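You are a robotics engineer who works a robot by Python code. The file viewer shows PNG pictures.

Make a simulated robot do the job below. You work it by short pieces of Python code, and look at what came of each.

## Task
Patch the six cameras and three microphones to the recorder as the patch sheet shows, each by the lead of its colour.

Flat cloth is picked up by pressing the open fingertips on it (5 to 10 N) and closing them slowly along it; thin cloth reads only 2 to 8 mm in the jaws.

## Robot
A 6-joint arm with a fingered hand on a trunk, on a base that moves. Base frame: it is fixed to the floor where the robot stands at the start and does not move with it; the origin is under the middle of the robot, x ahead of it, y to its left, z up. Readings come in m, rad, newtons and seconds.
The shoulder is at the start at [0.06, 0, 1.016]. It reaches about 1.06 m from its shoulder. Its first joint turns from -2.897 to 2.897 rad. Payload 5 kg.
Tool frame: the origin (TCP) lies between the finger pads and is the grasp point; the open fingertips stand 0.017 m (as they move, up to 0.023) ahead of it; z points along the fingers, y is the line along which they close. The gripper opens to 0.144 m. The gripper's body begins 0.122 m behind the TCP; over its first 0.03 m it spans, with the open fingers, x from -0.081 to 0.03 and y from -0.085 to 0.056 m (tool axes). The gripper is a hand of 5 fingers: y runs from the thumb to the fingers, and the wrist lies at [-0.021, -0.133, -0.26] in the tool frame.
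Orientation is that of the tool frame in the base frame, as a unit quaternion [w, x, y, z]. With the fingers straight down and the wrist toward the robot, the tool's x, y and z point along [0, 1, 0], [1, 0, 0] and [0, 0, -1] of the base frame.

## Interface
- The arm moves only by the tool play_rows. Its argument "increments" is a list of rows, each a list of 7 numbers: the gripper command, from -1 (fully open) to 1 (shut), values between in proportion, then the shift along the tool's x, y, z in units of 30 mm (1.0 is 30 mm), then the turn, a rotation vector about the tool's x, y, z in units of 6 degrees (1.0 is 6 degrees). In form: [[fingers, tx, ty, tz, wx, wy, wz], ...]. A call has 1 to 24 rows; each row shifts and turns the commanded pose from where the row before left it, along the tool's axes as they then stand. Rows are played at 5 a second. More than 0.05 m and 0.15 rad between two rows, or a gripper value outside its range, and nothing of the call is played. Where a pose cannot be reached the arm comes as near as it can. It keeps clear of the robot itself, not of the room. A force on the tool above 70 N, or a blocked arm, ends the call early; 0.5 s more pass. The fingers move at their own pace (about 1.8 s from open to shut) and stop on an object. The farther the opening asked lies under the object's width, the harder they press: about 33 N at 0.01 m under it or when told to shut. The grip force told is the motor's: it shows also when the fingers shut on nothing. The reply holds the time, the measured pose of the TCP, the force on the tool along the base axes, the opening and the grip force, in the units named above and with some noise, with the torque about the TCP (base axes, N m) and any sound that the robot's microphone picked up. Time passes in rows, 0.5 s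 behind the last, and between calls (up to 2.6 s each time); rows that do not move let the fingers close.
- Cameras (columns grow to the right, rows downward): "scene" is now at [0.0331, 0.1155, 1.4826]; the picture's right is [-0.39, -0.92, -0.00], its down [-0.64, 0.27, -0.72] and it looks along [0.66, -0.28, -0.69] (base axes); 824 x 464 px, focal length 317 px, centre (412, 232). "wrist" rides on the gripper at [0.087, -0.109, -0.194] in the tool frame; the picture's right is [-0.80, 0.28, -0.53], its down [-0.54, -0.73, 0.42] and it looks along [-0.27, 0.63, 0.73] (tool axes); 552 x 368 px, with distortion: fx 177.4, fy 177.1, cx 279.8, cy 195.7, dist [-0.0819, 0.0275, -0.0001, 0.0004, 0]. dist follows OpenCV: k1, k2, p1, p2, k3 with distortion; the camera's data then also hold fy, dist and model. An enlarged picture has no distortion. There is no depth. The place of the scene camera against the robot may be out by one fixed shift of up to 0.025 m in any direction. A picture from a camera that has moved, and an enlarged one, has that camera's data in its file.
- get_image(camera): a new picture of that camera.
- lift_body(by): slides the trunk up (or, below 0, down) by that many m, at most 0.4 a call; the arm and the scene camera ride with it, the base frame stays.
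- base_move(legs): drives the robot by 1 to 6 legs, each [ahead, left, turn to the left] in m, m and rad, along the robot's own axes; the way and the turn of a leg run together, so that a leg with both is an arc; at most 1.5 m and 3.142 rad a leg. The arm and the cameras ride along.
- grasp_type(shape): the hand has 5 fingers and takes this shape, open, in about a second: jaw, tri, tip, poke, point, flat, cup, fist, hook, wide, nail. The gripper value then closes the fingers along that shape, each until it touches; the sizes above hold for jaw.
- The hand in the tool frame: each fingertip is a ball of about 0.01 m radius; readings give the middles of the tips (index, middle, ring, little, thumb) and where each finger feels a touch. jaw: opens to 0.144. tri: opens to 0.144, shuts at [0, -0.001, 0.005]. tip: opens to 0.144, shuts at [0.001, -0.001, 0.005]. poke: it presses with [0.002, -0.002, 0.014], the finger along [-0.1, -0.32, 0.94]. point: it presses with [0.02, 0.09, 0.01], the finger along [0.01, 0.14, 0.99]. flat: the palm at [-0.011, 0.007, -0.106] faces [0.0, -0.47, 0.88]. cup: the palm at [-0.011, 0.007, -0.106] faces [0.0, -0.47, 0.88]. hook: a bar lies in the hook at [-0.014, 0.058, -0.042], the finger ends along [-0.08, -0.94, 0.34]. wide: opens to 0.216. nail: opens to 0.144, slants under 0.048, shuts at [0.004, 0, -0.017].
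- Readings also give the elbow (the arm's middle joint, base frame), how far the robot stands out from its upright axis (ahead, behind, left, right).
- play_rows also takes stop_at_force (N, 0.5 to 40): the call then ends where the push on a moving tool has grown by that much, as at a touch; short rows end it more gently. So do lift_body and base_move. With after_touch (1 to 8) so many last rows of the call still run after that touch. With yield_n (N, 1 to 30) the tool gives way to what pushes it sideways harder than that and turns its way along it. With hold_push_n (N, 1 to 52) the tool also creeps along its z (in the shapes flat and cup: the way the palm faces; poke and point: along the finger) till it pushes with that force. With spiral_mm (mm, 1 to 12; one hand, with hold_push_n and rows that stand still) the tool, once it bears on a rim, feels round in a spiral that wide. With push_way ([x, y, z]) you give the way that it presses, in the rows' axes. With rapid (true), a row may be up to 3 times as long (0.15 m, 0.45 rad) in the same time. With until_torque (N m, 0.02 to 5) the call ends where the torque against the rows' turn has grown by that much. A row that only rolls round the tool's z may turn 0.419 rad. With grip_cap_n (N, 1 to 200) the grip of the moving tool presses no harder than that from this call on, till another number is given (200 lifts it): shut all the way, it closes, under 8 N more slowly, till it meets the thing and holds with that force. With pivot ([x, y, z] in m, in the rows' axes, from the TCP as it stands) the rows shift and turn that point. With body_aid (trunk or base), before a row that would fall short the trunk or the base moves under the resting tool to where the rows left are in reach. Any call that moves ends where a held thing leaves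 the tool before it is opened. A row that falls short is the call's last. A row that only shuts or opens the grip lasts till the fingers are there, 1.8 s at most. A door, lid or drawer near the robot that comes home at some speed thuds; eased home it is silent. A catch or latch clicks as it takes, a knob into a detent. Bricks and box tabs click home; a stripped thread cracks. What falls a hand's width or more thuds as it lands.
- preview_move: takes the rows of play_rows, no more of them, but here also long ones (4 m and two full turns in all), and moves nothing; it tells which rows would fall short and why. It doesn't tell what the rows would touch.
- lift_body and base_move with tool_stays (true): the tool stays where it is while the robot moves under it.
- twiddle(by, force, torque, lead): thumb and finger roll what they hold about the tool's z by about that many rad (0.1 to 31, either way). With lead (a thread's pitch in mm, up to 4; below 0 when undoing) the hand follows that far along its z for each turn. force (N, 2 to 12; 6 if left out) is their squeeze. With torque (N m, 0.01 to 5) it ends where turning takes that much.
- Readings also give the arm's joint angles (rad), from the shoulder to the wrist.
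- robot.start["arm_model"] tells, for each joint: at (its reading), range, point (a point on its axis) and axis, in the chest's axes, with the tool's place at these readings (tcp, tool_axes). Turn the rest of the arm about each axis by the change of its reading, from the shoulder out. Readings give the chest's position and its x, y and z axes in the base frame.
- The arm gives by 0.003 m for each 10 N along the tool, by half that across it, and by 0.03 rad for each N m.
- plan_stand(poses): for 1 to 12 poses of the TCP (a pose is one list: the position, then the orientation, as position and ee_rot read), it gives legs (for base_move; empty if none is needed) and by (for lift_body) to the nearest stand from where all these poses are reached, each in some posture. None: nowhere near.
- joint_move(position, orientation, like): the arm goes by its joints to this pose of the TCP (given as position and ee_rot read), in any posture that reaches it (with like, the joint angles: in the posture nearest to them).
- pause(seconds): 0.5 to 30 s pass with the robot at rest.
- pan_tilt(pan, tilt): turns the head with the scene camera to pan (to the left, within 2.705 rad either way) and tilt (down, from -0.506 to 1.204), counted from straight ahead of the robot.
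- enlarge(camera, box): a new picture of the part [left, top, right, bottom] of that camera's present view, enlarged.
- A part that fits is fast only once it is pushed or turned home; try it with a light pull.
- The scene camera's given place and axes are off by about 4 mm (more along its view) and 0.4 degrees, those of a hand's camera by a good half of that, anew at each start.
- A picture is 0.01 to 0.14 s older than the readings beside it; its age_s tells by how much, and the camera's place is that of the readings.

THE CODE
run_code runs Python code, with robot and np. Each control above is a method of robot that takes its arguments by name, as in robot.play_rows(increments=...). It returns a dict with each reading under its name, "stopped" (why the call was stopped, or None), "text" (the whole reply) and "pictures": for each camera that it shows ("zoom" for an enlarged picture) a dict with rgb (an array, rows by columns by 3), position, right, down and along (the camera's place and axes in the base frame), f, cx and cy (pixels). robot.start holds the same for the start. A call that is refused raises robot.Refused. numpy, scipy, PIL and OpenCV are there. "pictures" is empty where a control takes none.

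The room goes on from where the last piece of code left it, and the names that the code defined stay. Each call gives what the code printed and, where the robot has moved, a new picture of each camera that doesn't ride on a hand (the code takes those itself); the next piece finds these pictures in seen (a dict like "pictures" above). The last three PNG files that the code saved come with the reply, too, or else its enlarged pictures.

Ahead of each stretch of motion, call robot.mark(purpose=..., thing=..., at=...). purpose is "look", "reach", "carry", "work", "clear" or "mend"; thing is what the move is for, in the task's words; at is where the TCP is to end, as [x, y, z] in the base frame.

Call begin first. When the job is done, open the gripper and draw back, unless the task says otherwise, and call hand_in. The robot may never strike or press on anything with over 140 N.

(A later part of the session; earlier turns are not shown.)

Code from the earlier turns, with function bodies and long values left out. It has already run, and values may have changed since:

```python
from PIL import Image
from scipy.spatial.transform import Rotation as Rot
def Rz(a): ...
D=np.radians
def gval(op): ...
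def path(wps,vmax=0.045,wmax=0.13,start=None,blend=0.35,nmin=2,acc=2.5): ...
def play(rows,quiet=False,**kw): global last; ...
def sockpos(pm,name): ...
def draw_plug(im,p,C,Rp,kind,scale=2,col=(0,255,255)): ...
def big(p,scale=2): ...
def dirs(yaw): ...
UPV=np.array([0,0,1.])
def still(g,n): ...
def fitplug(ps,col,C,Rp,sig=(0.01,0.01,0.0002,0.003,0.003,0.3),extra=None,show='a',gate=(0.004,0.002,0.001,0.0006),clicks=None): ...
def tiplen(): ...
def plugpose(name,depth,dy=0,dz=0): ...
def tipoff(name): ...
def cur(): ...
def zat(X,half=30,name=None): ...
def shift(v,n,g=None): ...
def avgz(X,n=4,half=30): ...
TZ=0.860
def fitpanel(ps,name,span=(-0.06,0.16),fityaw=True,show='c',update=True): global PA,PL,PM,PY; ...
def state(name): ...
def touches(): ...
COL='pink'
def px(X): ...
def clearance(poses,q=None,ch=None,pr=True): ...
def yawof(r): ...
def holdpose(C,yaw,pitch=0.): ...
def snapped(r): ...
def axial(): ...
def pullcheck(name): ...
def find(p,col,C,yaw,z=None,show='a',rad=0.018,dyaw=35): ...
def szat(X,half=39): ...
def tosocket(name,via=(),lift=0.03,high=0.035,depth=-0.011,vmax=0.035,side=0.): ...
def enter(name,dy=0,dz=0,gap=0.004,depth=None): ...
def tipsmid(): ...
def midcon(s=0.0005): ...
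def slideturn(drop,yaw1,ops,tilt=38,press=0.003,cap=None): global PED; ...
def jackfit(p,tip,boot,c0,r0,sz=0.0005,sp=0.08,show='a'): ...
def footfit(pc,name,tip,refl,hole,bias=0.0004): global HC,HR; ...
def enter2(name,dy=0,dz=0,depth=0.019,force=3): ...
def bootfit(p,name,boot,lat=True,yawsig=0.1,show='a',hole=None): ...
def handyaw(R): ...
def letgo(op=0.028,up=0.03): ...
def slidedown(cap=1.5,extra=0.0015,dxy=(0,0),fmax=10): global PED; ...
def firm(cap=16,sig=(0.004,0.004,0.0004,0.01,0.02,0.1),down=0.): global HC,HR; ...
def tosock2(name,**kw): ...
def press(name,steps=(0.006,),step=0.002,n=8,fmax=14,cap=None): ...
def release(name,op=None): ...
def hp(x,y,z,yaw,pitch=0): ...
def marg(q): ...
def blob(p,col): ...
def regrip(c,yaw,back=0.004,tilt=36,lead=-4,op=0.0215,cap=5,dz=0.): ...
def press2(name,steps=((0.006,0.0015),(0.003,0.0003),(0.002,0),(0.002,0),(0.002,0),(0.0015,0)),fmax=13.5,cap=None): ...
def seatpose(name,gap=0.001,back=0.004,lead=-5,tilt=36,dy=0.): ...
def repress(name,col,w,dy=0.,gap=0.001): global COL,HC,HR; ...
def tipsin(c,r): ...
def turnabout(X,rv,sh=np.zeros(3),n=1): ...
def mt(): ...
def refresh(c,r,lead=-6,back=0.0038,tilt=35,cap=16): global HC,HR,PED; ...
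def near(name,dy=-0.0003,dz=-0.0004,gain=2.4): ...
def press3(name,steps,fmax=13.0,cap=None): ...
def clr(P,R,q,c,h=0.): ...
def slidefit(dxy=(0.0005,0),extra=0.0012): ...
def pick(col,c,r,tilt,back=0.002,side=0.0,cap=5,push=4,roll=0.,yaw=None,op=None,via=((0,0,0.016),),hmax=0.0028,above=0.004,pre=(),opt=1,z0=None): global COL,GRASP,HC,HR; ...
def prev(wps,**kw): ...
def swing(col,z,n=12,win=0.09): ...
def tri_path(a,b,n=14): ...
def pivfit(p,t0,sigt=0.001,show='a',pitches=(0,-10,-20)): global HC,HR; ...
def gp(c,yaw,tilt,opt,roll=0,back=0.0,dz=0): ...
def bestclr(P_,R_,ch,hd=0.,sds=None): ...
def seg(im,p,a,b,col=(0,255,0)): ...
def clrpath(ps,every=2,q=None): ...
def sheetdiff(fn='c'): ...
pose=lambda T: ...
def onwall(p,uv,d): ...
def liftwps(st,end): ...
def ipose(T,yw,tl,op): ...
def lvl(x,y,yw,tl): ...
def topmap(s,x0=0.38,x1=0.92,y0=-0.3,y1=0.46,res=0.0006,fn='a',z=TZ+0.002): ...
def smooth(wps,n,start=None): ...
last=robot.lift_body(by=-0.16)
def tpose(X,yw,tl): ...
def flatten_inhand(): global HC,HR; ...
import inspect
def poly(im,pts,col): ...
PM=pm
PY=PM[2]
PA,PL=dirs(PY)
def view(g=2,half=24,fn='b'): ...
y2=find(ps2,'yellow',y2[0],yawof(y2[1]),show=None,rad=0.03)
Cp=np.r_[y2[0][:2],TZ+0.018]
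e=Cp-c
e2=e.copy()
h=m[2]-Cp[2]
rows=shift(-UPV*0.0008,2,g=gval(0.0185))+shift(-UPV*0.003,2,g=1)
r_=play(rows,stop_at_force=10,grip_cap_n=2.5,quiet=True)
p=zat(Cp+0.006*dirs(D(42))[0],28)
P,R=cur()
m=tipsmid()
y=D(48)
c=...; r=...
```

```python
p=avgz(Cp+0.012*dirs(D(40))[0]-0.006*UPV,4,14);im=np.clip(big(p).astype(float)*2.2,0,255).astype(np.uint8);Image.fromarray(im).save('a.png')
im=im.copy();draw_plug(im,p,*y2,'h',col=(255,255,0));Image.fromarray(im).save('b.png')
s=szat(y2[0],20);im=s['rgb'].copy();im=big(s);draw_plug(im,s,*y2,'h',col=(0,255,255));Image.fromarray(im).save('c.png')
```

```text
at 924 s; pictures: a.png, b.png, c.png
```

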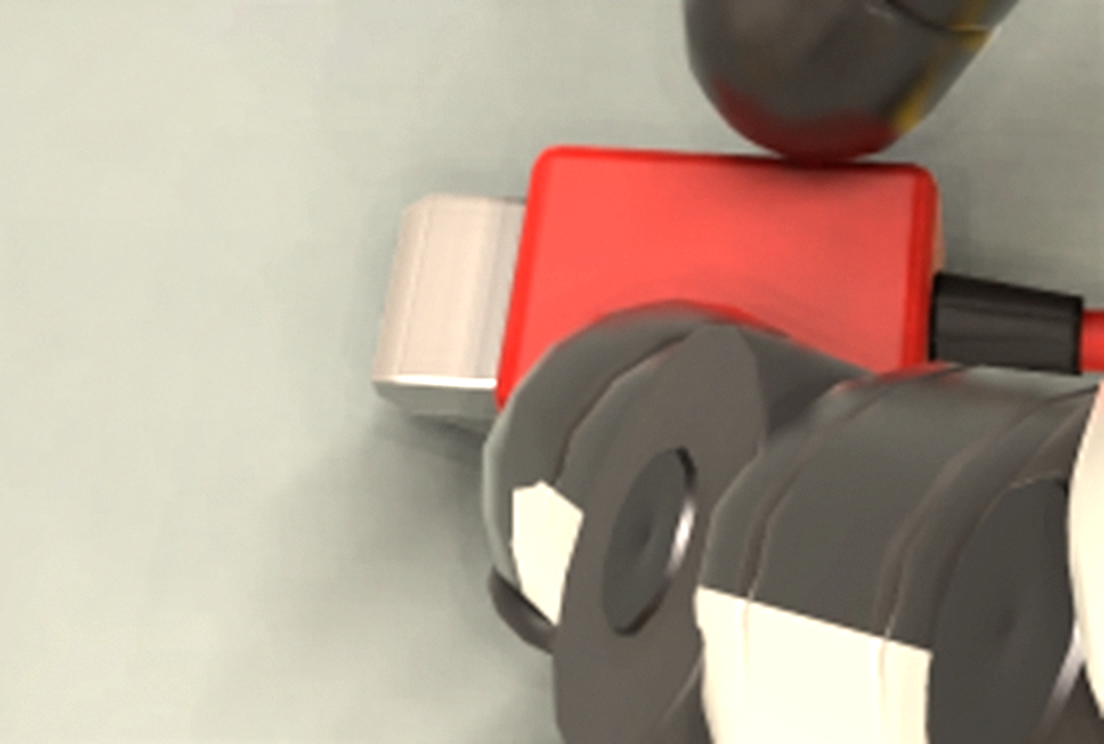

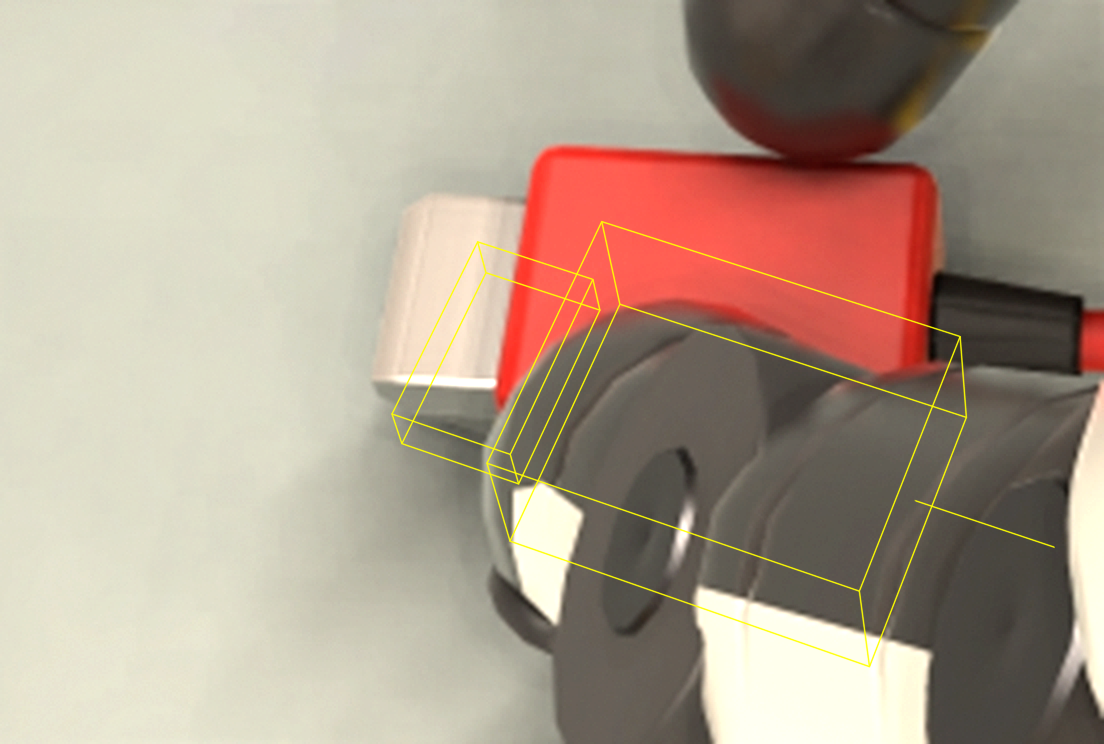

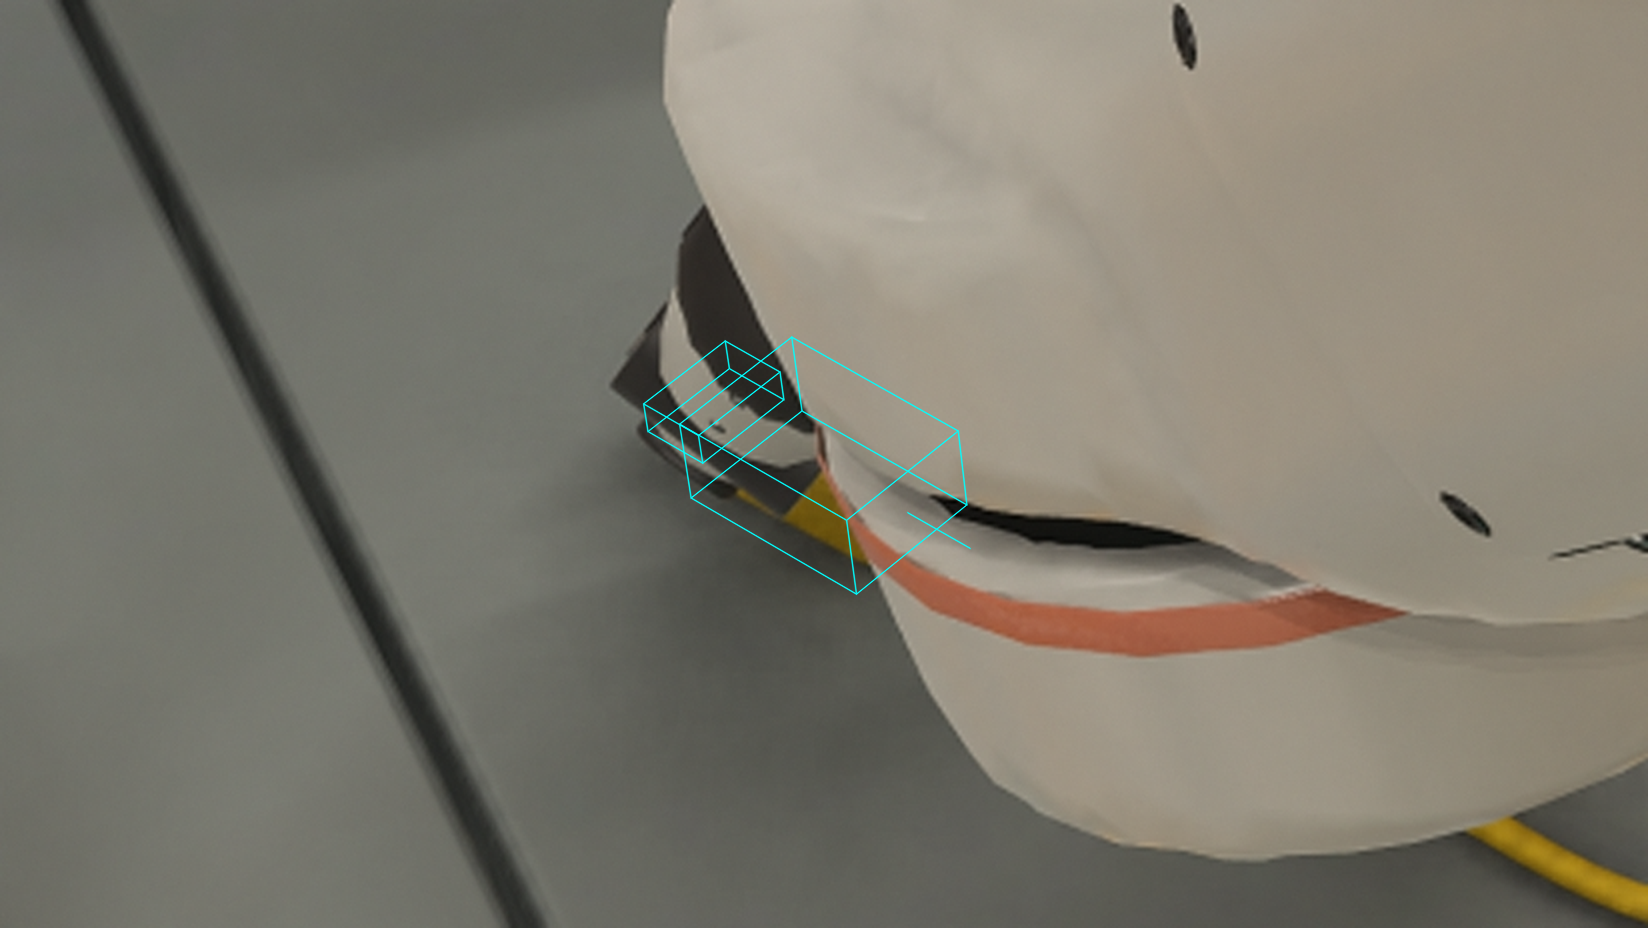

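```python
Cp=np.r_[c[:2],TZ+0.018];m=tipsmid()
rows=turnabout(m,UPV*D(6),-UPV*0.011,5)
for i in (0,1): rows[i][0]=gval(0.0185)
r_=play(rows,stop_at_force=12,grip_cap_n=2.0,quiet=True);touches()
print(bool(r_['stopped']),last['ft_force'],last['finger_force'],(tipsmid()-Cp)*1000,last['fingertips'][0],last['fingertips'][4],last['opening'])
robot.get_image(camera='wrist');p=zat(Cp+0.006*dirs(D(42))[0],28);P,R=cur();m=tipsmid();y=D(48)
c,r=fitplug(p,COL,np.r_[(m+0.004*dirs(y)[0])[:2],Cp[2]],Rz(y),sig=(0.004,0.003,0.0004,0.03,0.03,0.2),extra=midcon(0.001),gate=(0.003,0.0015,0.0007),show='a');tipsin(c,r);print(np.degrees(handyaw(R)))
```

```text
tips [[0.7758, 0.3291, 0.8767], [0.7522, 0.3544, 0.878]] touch [(0, [0.7698, 0.3344, 0.8761]), (4, [0.7561, 0.3488, 0.8778])]
False [-0.1, -0.2, -0.6] 1.3 [-2.085  -1.825  -0.6933] [0.0012, 0.0167, 0.0052] [0.0015, -0.0179, 0.0038] 0.0157
red centre [0.7672 0.3452 0.878 ] yaw,pitch(down+),roll [49.5 -0.4  0.3] n [612] rms mm [0.19] moved mm [0.4 0.  0. ]
   tips in plug (index, thumb) [[-6.4, -17.1, -1.4], [-2.4, 17.3, -0.2]] grip 1.3
41.973588719741585
at 926 s; pictures: scene, a.png
```

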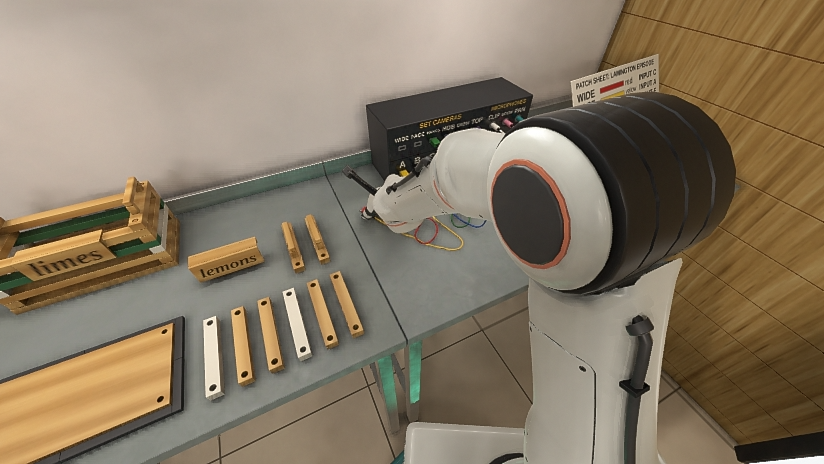

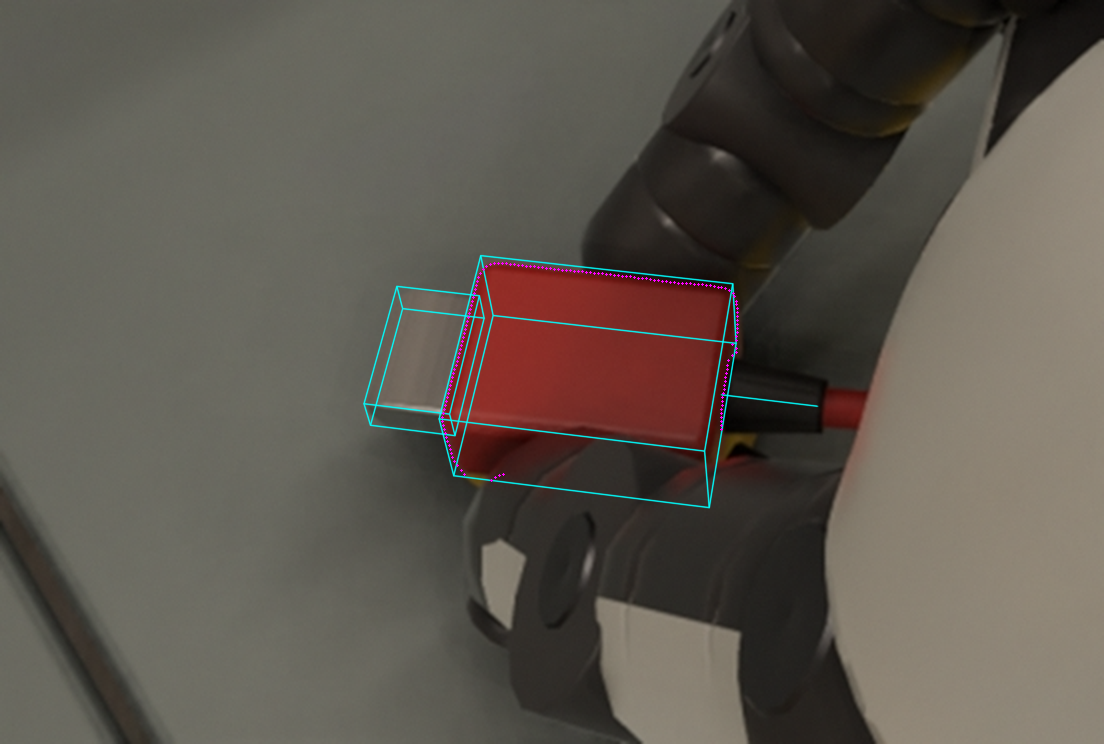

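```python
PED=(np.r_[c[:2],TZ+0.018],yawof(r));P,R=cur();HC,HR=R.T@(c-P),R.T@r
p,c,r=firm(cap=14);tipsin(c,r)
P,R=cur();T0r=((np.array(last['fingertips'])[[0,4]]@R.T+P-c)@r*1000).round(1).tolist();print(T0r)
sp,sr=plugpose('WIDE',-0.008);print(sp)
via=[holdpose(np.array([0.775,0.30,0.985]),D(32)),holdpose(np.array([0.795,0.235,1.025]),D(12))]
ps=path([(P+0.04*UPV,R)]+via+[(sp+0.025*UPV-PA*0.018,sr),(sp,sr)],vmax=0.03);best,we,q=clearance(ps)
```

```text
grip 6.7 F [-0.3, 0.4, -0.4]
red centre [0.7674 0.3452 0.8781] yaw,pitch(down+),roll [49.4 -1.  -0. ] n [656] rms mm [0.21] moved mm [ 0.2 -0.2  0.1]
   tips mid in plug [-4.1  0.7 -0.3] in-hand tilt 35.5
   tips in plug (index, thumb) [[-5.5, -15.8, -0.8], [-2.6, 17.2, 0.1]] grip 6.7
[[-5.5, -15.8, -0.8], [-2.6, 17.2, 0.1]]
[0.815  0.2071 0.9975]
ikerr 0.0000 maxdj 0.29 q [-0.51  0.43  0.    1.55 -1.27  1.07  2.16] j2min 0.20 {'panel': (0.023, 'ttip', 10), 'table': (0.033, 'iDIP', 0)}
at 927 s; pictures: scene, b.png
```

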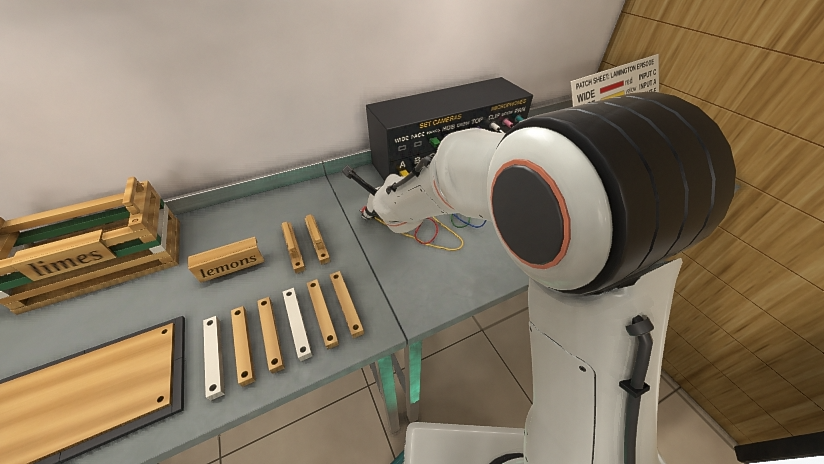

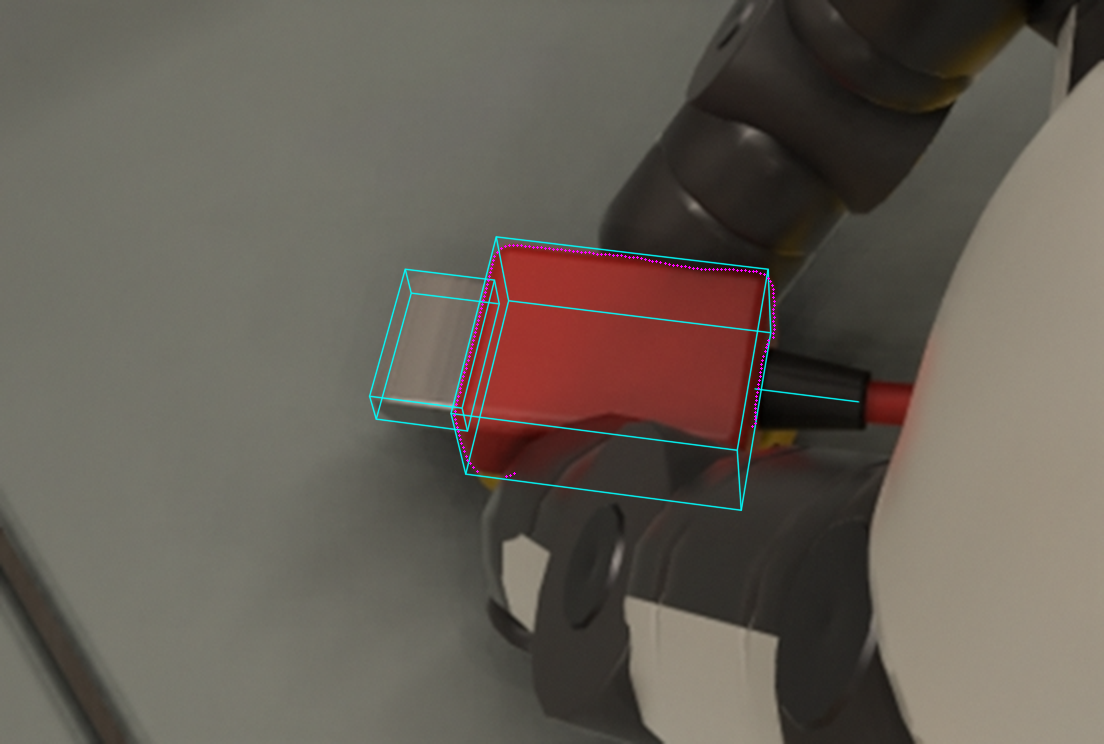

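```python
p,c,r=tosocket('WIDE',via=via,lift=0.04,high=0.025,depth=-0.008,vmax=0.022)
for i in range(2): robot.get_image(camera='wrist')
P,R=cur();p=zat(P+R@(HC+HR[:,0]*0.008),34)
res=pivfit(p,T0r,pitches=(0,),show='b')
c,r=res[0]
print((np.array([PA,PL,UPV])@(c+r[:,0]*tiplen()-sockpos(PM,'WIDE'))*1000).round(1), np.degrees(PY))
```

```text
ikerr 0.0000 maxdj 0.27 q [-0.51  0.43  0.    1.55 -1.27  1.07  2.16] j2min 0.20 {'panel': (0.023, 'ttip', 13), 'table': (0.03, 'iDIP', 0)}
None
pinch-socket [-35.8   0.9  -0.6] F [-0.6  0.3  0.3] T [0.03, 0.0, 0.03] grip 6.2 op 0.0131 tips [0.0004 0.0152 0.0054] [ 0.0016 -0.0174  0.0041] []
panel fit at WIDE back -0.4 left 1.2 mm, yaw 4.86 deg, corr 0.44
tip-socket mm [-8.6 -1.   0.1]
red centre [0.8226 0.2075 0.9953] yaw,pitch(down+),roll [ 1.8 -3.2  1.2] n [512] rms mm [0.2] moved mm [1.  0.1 0.7]
   tips in plug (index, thumb) [[-6.4, -15.3, -1.2], [-3.7, 17.2, -0.3]] grip 6.2
[-8.2 -2.8  1.1] 4.856678524964789
at 930 s; pictures: scene, c.png, a.png, b.png
```

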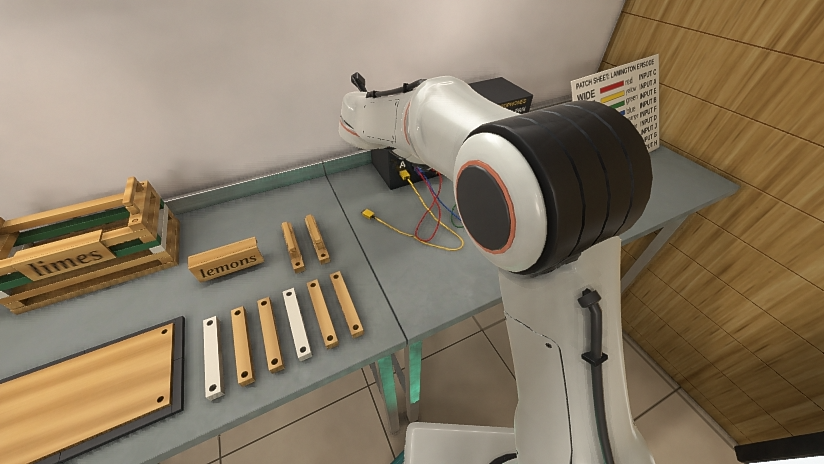

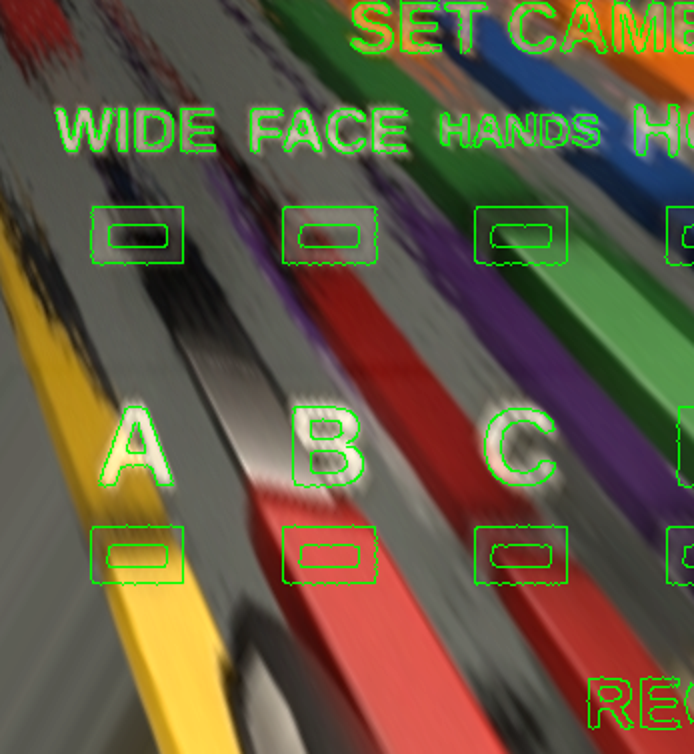

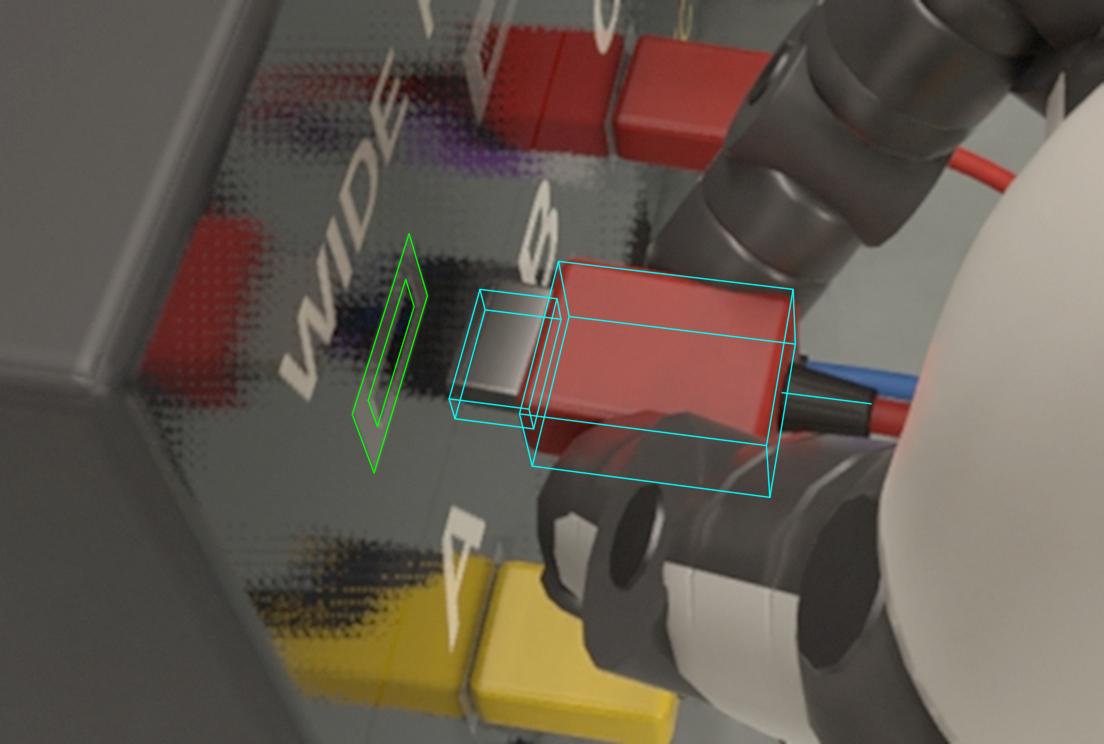

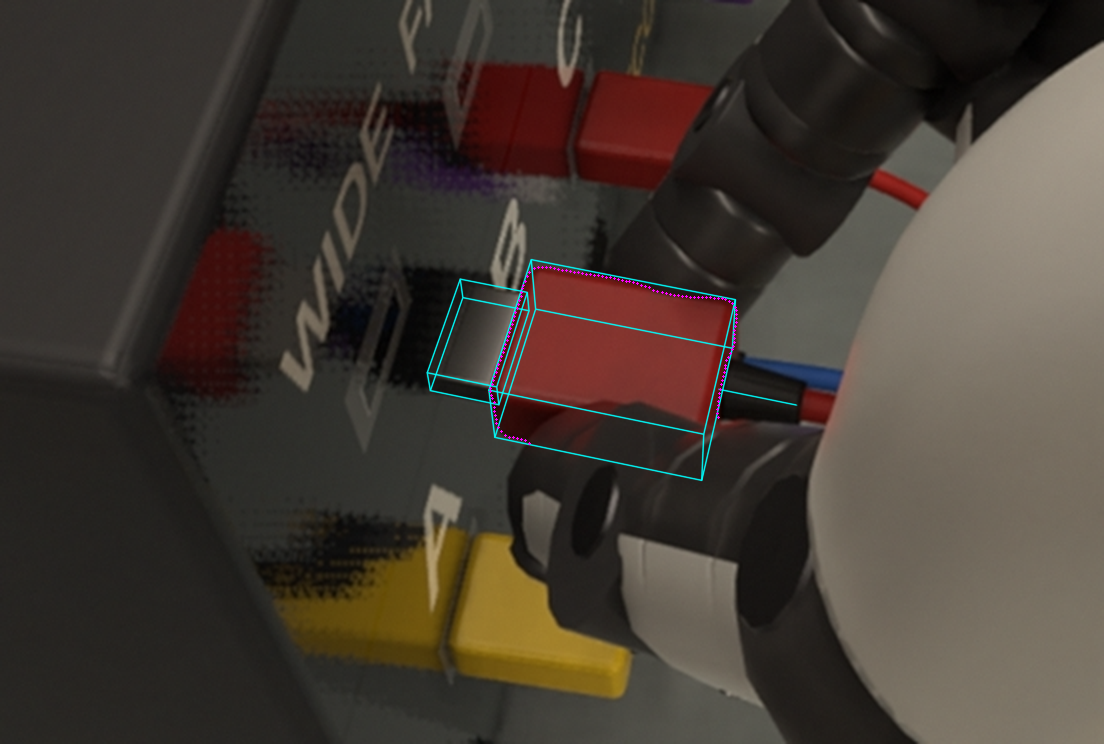

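```python
P,R=cur();r2=Rz(yawof(r))@Rot.from_rotvec([0,D(-2.2),0]).as_matrix()@Rot.from_rotvec([D(0.6),0,0]).as_matrix()
HC,HR=R.T@(c-P),R.T@r2
p=near('WIDE',dy=0.0,dz=0.0)
for i in range(2): robot.get_image(camera='wrist')
P,R=cur();p=zat(P+R@(HC+HR[:,0]*0.008),34)
res=pivfit(p,T0r,pitches=(0,))
c,r=res[0]
print((np.array([PA,PL,UPV])@(c+r[:,0]*tiplen()-sockpos(PM,'WIDE'))*1000).round(1))
pz=zat(sockpos(PM,'WIDE')+0.04*UPV-0.025*PL,62);pm=fitpanel(pz,'WIDE',span=(-0.07,0.14),show=None,update=False)
```

```text
[-3.6 -1.5  0.9] 6.3
red centre [0.8276 0.2084 0.996 ] yaw,pitch(down+),roll [ 4.7 -0.8  0.6] n [513] rms mm [0.2] moved mm [1.  0.1 0.5]
   tips in plug (index, thumb) [[-6.3, -15.4, -1.2], [-3.7, 17.2, -0.3]] grip 6.3
[-3.1 -1.1  0.9]
panel fit at WIDE back 0.8 left -0.6 mm, yaw 4.94 deg, corr 0.37
at 932 s; pictures: scene, b.png, a.png
```

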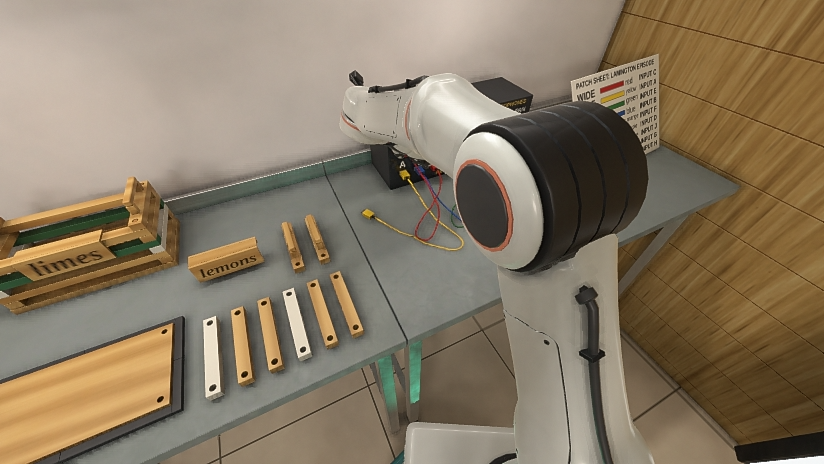

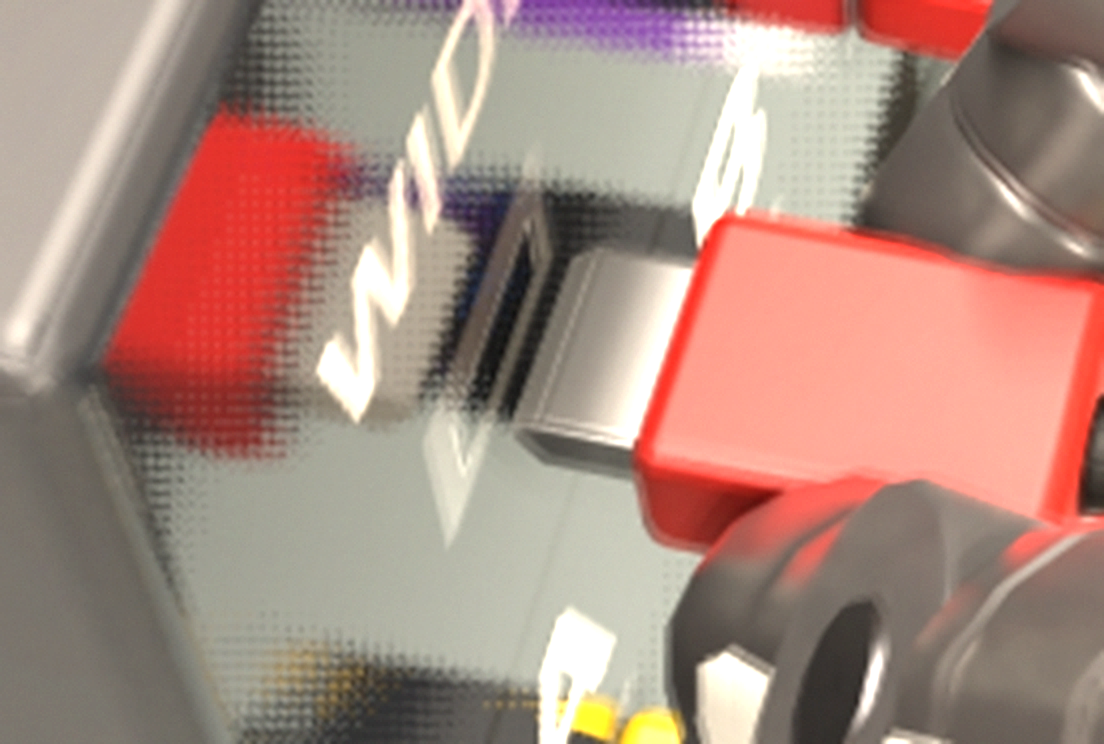

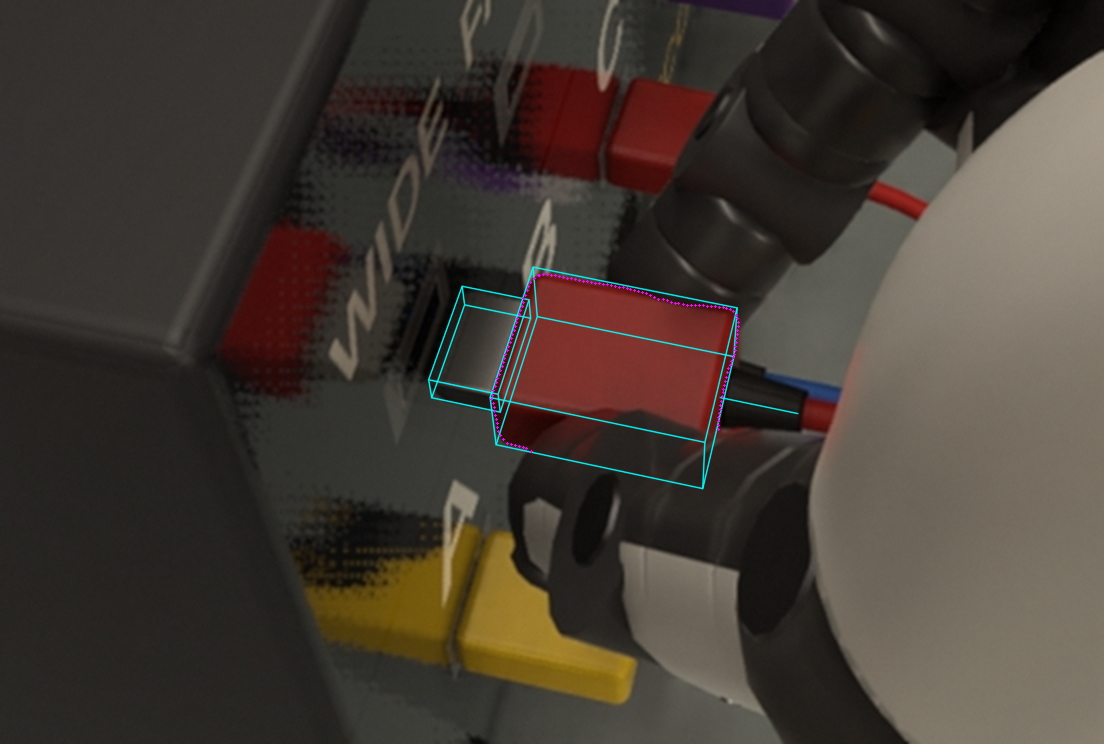

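```python
r_=enter('WIDE',0.0009,-0.0003,gap=0.0035)
p=view()
```

```text
True [ 3.2 -1.1 -0. ]
pinch-socket [-24.2  -0.2  -1.1] F [-1.7 -0.3  0.6] T [-0.03, -0.01, -0.02] grip 11.2 op 0.0127 tips [0.001  0.0136 0.0053] [ 0.0016 -0.0174  0.0037] []
at 933 s; pictures: scene, b.png
```

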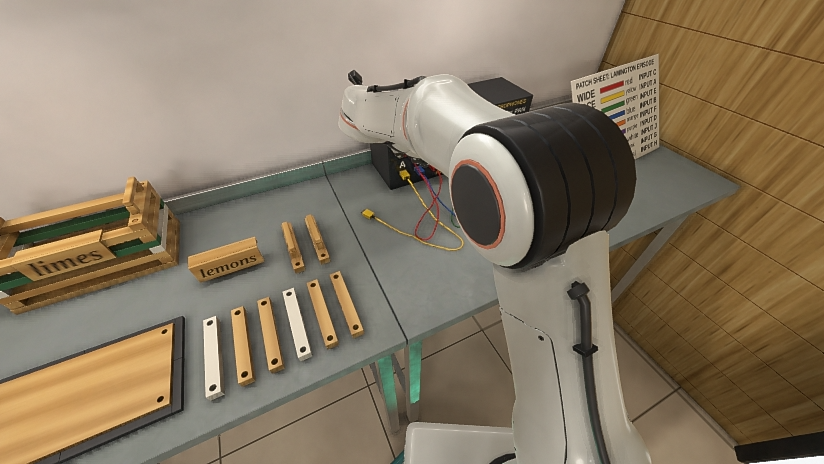

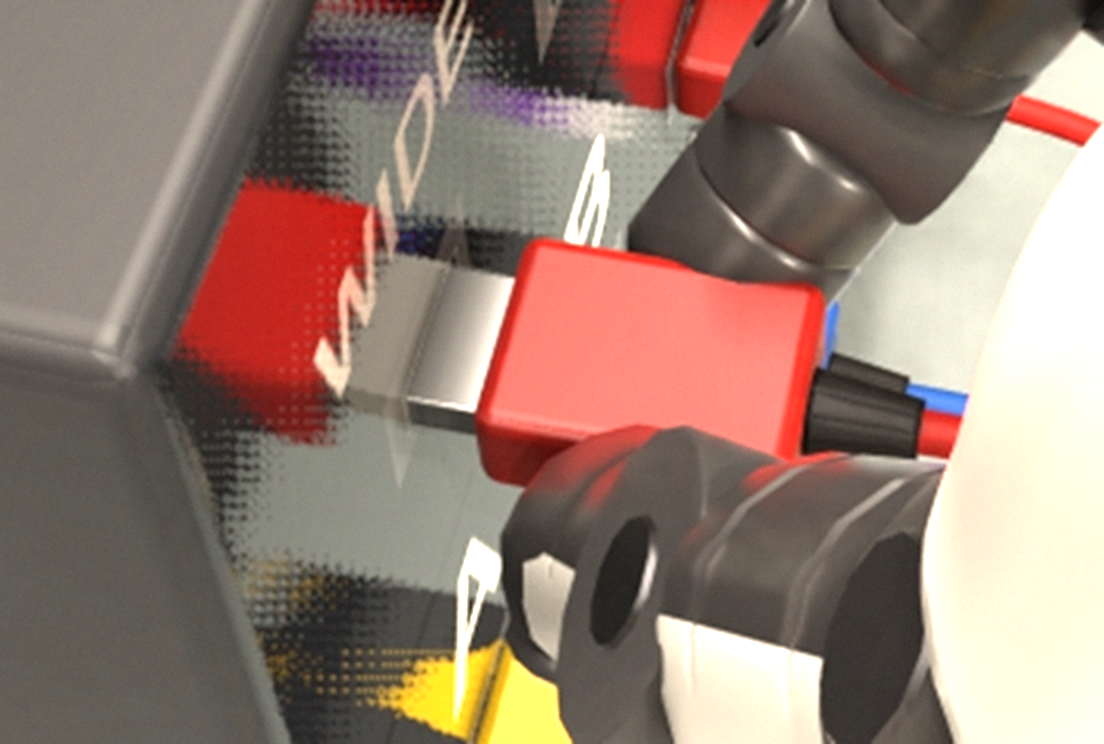

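```python
r_=play(shift(PA*0.006+PL*0.0011+UPV*0.0008,2)+still(1,1),grip_cap_n=16,quiet=True);state('WIDE');print(snapped(r_),tipoff('WIDE').round(1))
p=view()
```

```text
pinch-socket [-21.    0.8  -1.8] F [-9.  -1.6  0.1] T [-0.02, 0.01, -0.02] grip 15.6 op 0.0121 tips [0.0008 0.0151 0.0061] [-0.0001 -0.0149  0.0043] []
False [ 6.4 -0.2 -0.8]
at 934 s; pictures: scene, b.png
```

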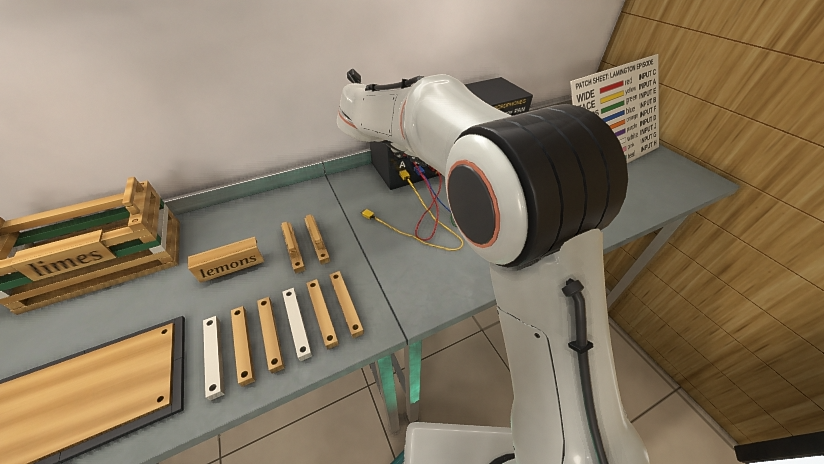

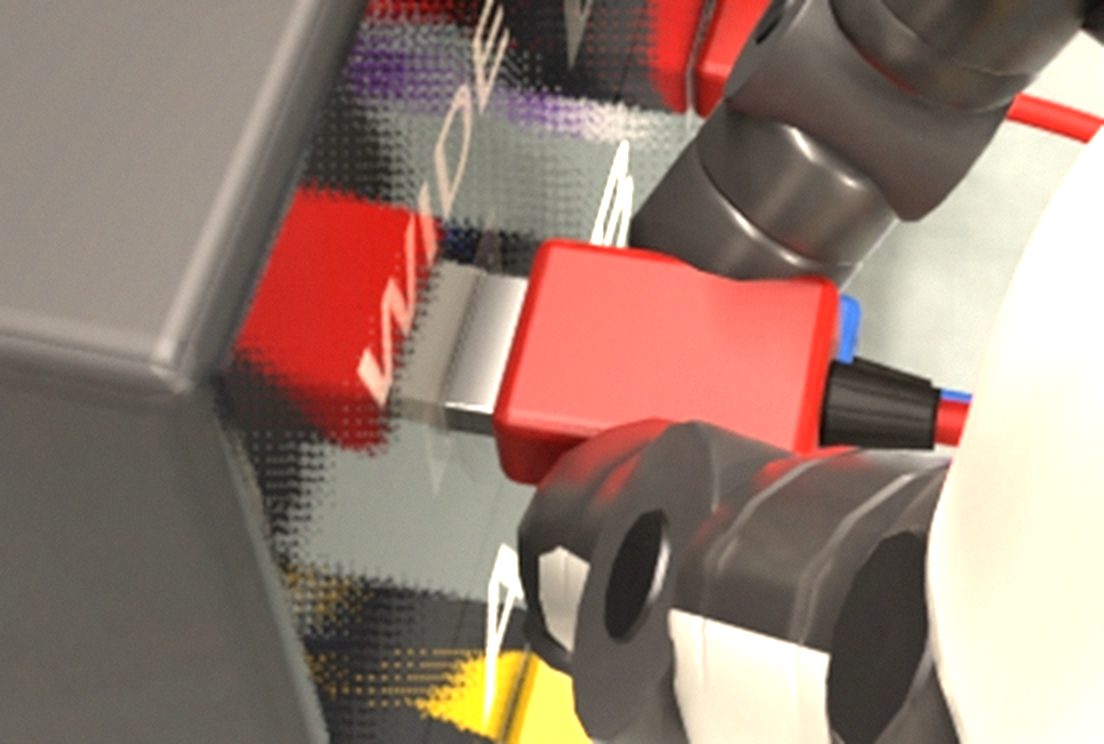

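```python
r_=play(shift(PA*0.0045+PL*0.0002+UPV*0.0005,2)+still(1,1),quiet=True);state('WIDE');ok=snapped(r_);print(ok,tipoff('WIDE').round(1))
if not ok and -axial()<14: ok=press3('WIDE',((0.002,0.0),),fmax=15)
p=view()
```

```text
pinch-socket [-16.9  -0.2  -1.2] F [-8.9 -1.8 -0.4] T [0.01, 0.07, -0.03] grip 16.2 op 0.0122 tips [0.0003 0.0149 0.005 ] [-0.0008 -0.0158  0.0037] []
False [10.6 -1.2 -0.2]
pinch-socket [-16.1   0.1  -0.4] F [-10.3  -1.   -2.7] T [0.01, 0.01, -0.01] grip 15.6 op 0.0122 tips [0.0003 0.0149 0.005 ] [-0.0008 -0.0158  0.0037] ['heard: snap']
snap [11.4 -0.9  0.6]
at 936 s; pictures: scene, b.png
```

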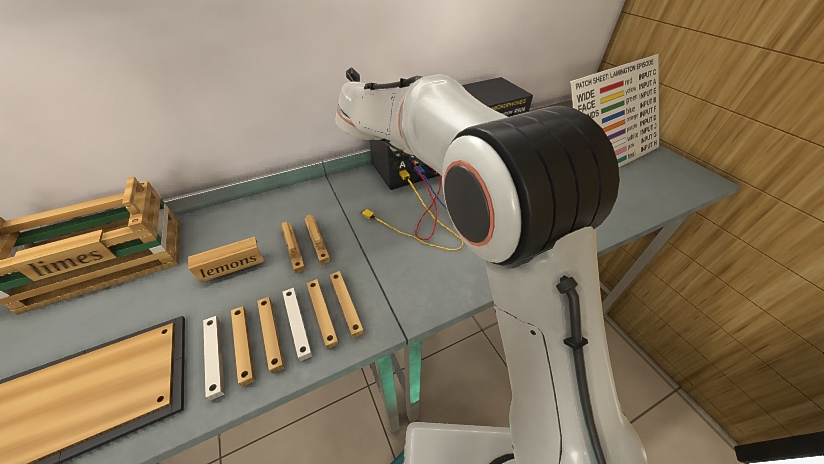

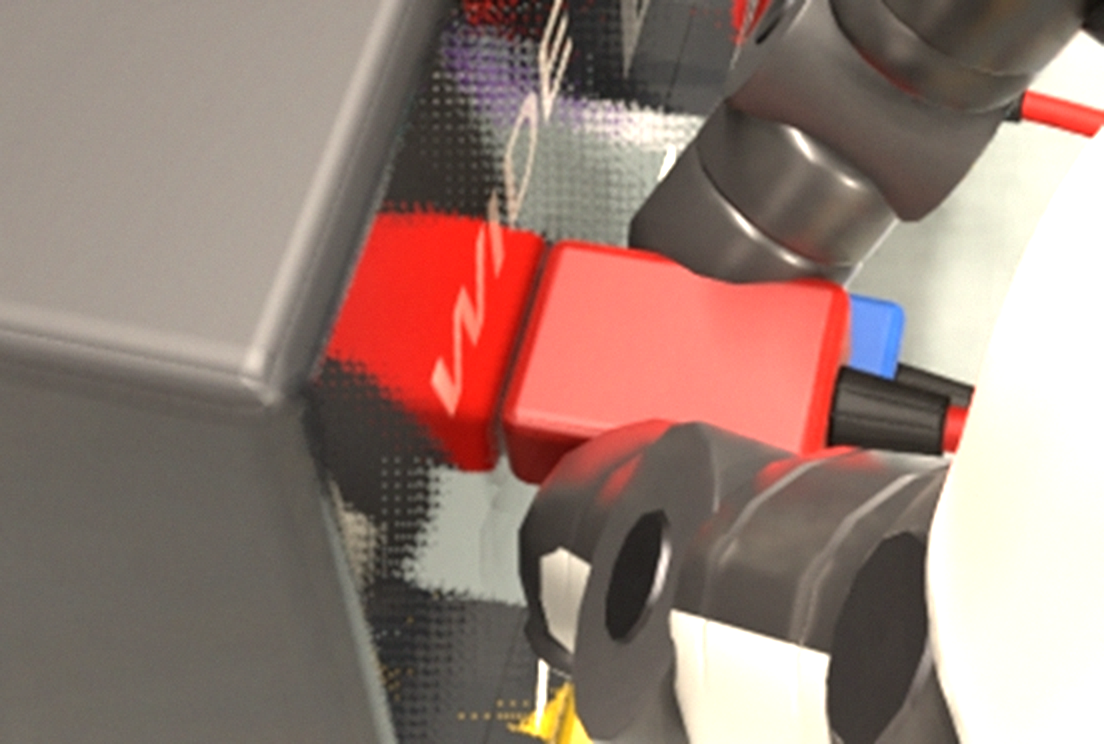

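```python
ok=pullcheck('WIDE');print(ok);p=view(fn='b')
P,R=cur();p=zat(P+R@(HC+HR[:,0]*0.004),30)
cw,rw=fitplug(p,'red',sockpos(PM,'WIDE')-PA*0.0141,Rz(PY),sig=(0.002,0.002,0.0003,0.01,0.01,0.02),gate=(0.002,0.001,0.0006),show=None)
print((np.array([PA,PL,UPV])@(cw-sockpos(PM,'WIDE'))*1000).round(1))
ps2=szat(y2[0]);y2=find(ps2,'yellow',y2[0],yawof(y2[1]),show=None,rad=0.03)
s=szat(np.array([0.70,0.25,0.88]),62);Image.fromarray(big(s,1.6)).save('a.png')
```

```text
pinch-socket [-19.2  -0.3  -1. ] F [ 1.4 -2.3 -2.5] T [-0.03, -0.04, 0.03] grip 16.1 op 0.0122 tips [0.0003 0.0149 0.005 ] [ 0.001  -0.0152  0.0037] []
pinch-socket [-19.1   1.3  -1. ] F [ 2.5 -2.8 -3.9] T [-0.04, 0.04, 0.01] grip 16.2 op 0.0122 tips [0.0003 0.0149 0.005 ] [ 0.0018 -0.016   0.0044] []
True
red centre [0.8378 0.2106 0.9954] yaw,pitch(down+),roll [ 3.7 -0.3 -0. ] n [372] rms mm [0.24] moved mm [-1.1  0.2  0. ]
[-15.2   0.2   0. ]
   coarse score 0.92 moved mm [ 3.2 -2.   0. ]
yellow centre [0.7673 0.3434 0.866 ] yaw,pitch(down+),roll [33.4 -0.   0. ] n [317] rms mm [0.12] moved mm [0. 0. 0.]
at 937 s; pictures: scene, b.png, a.png
```

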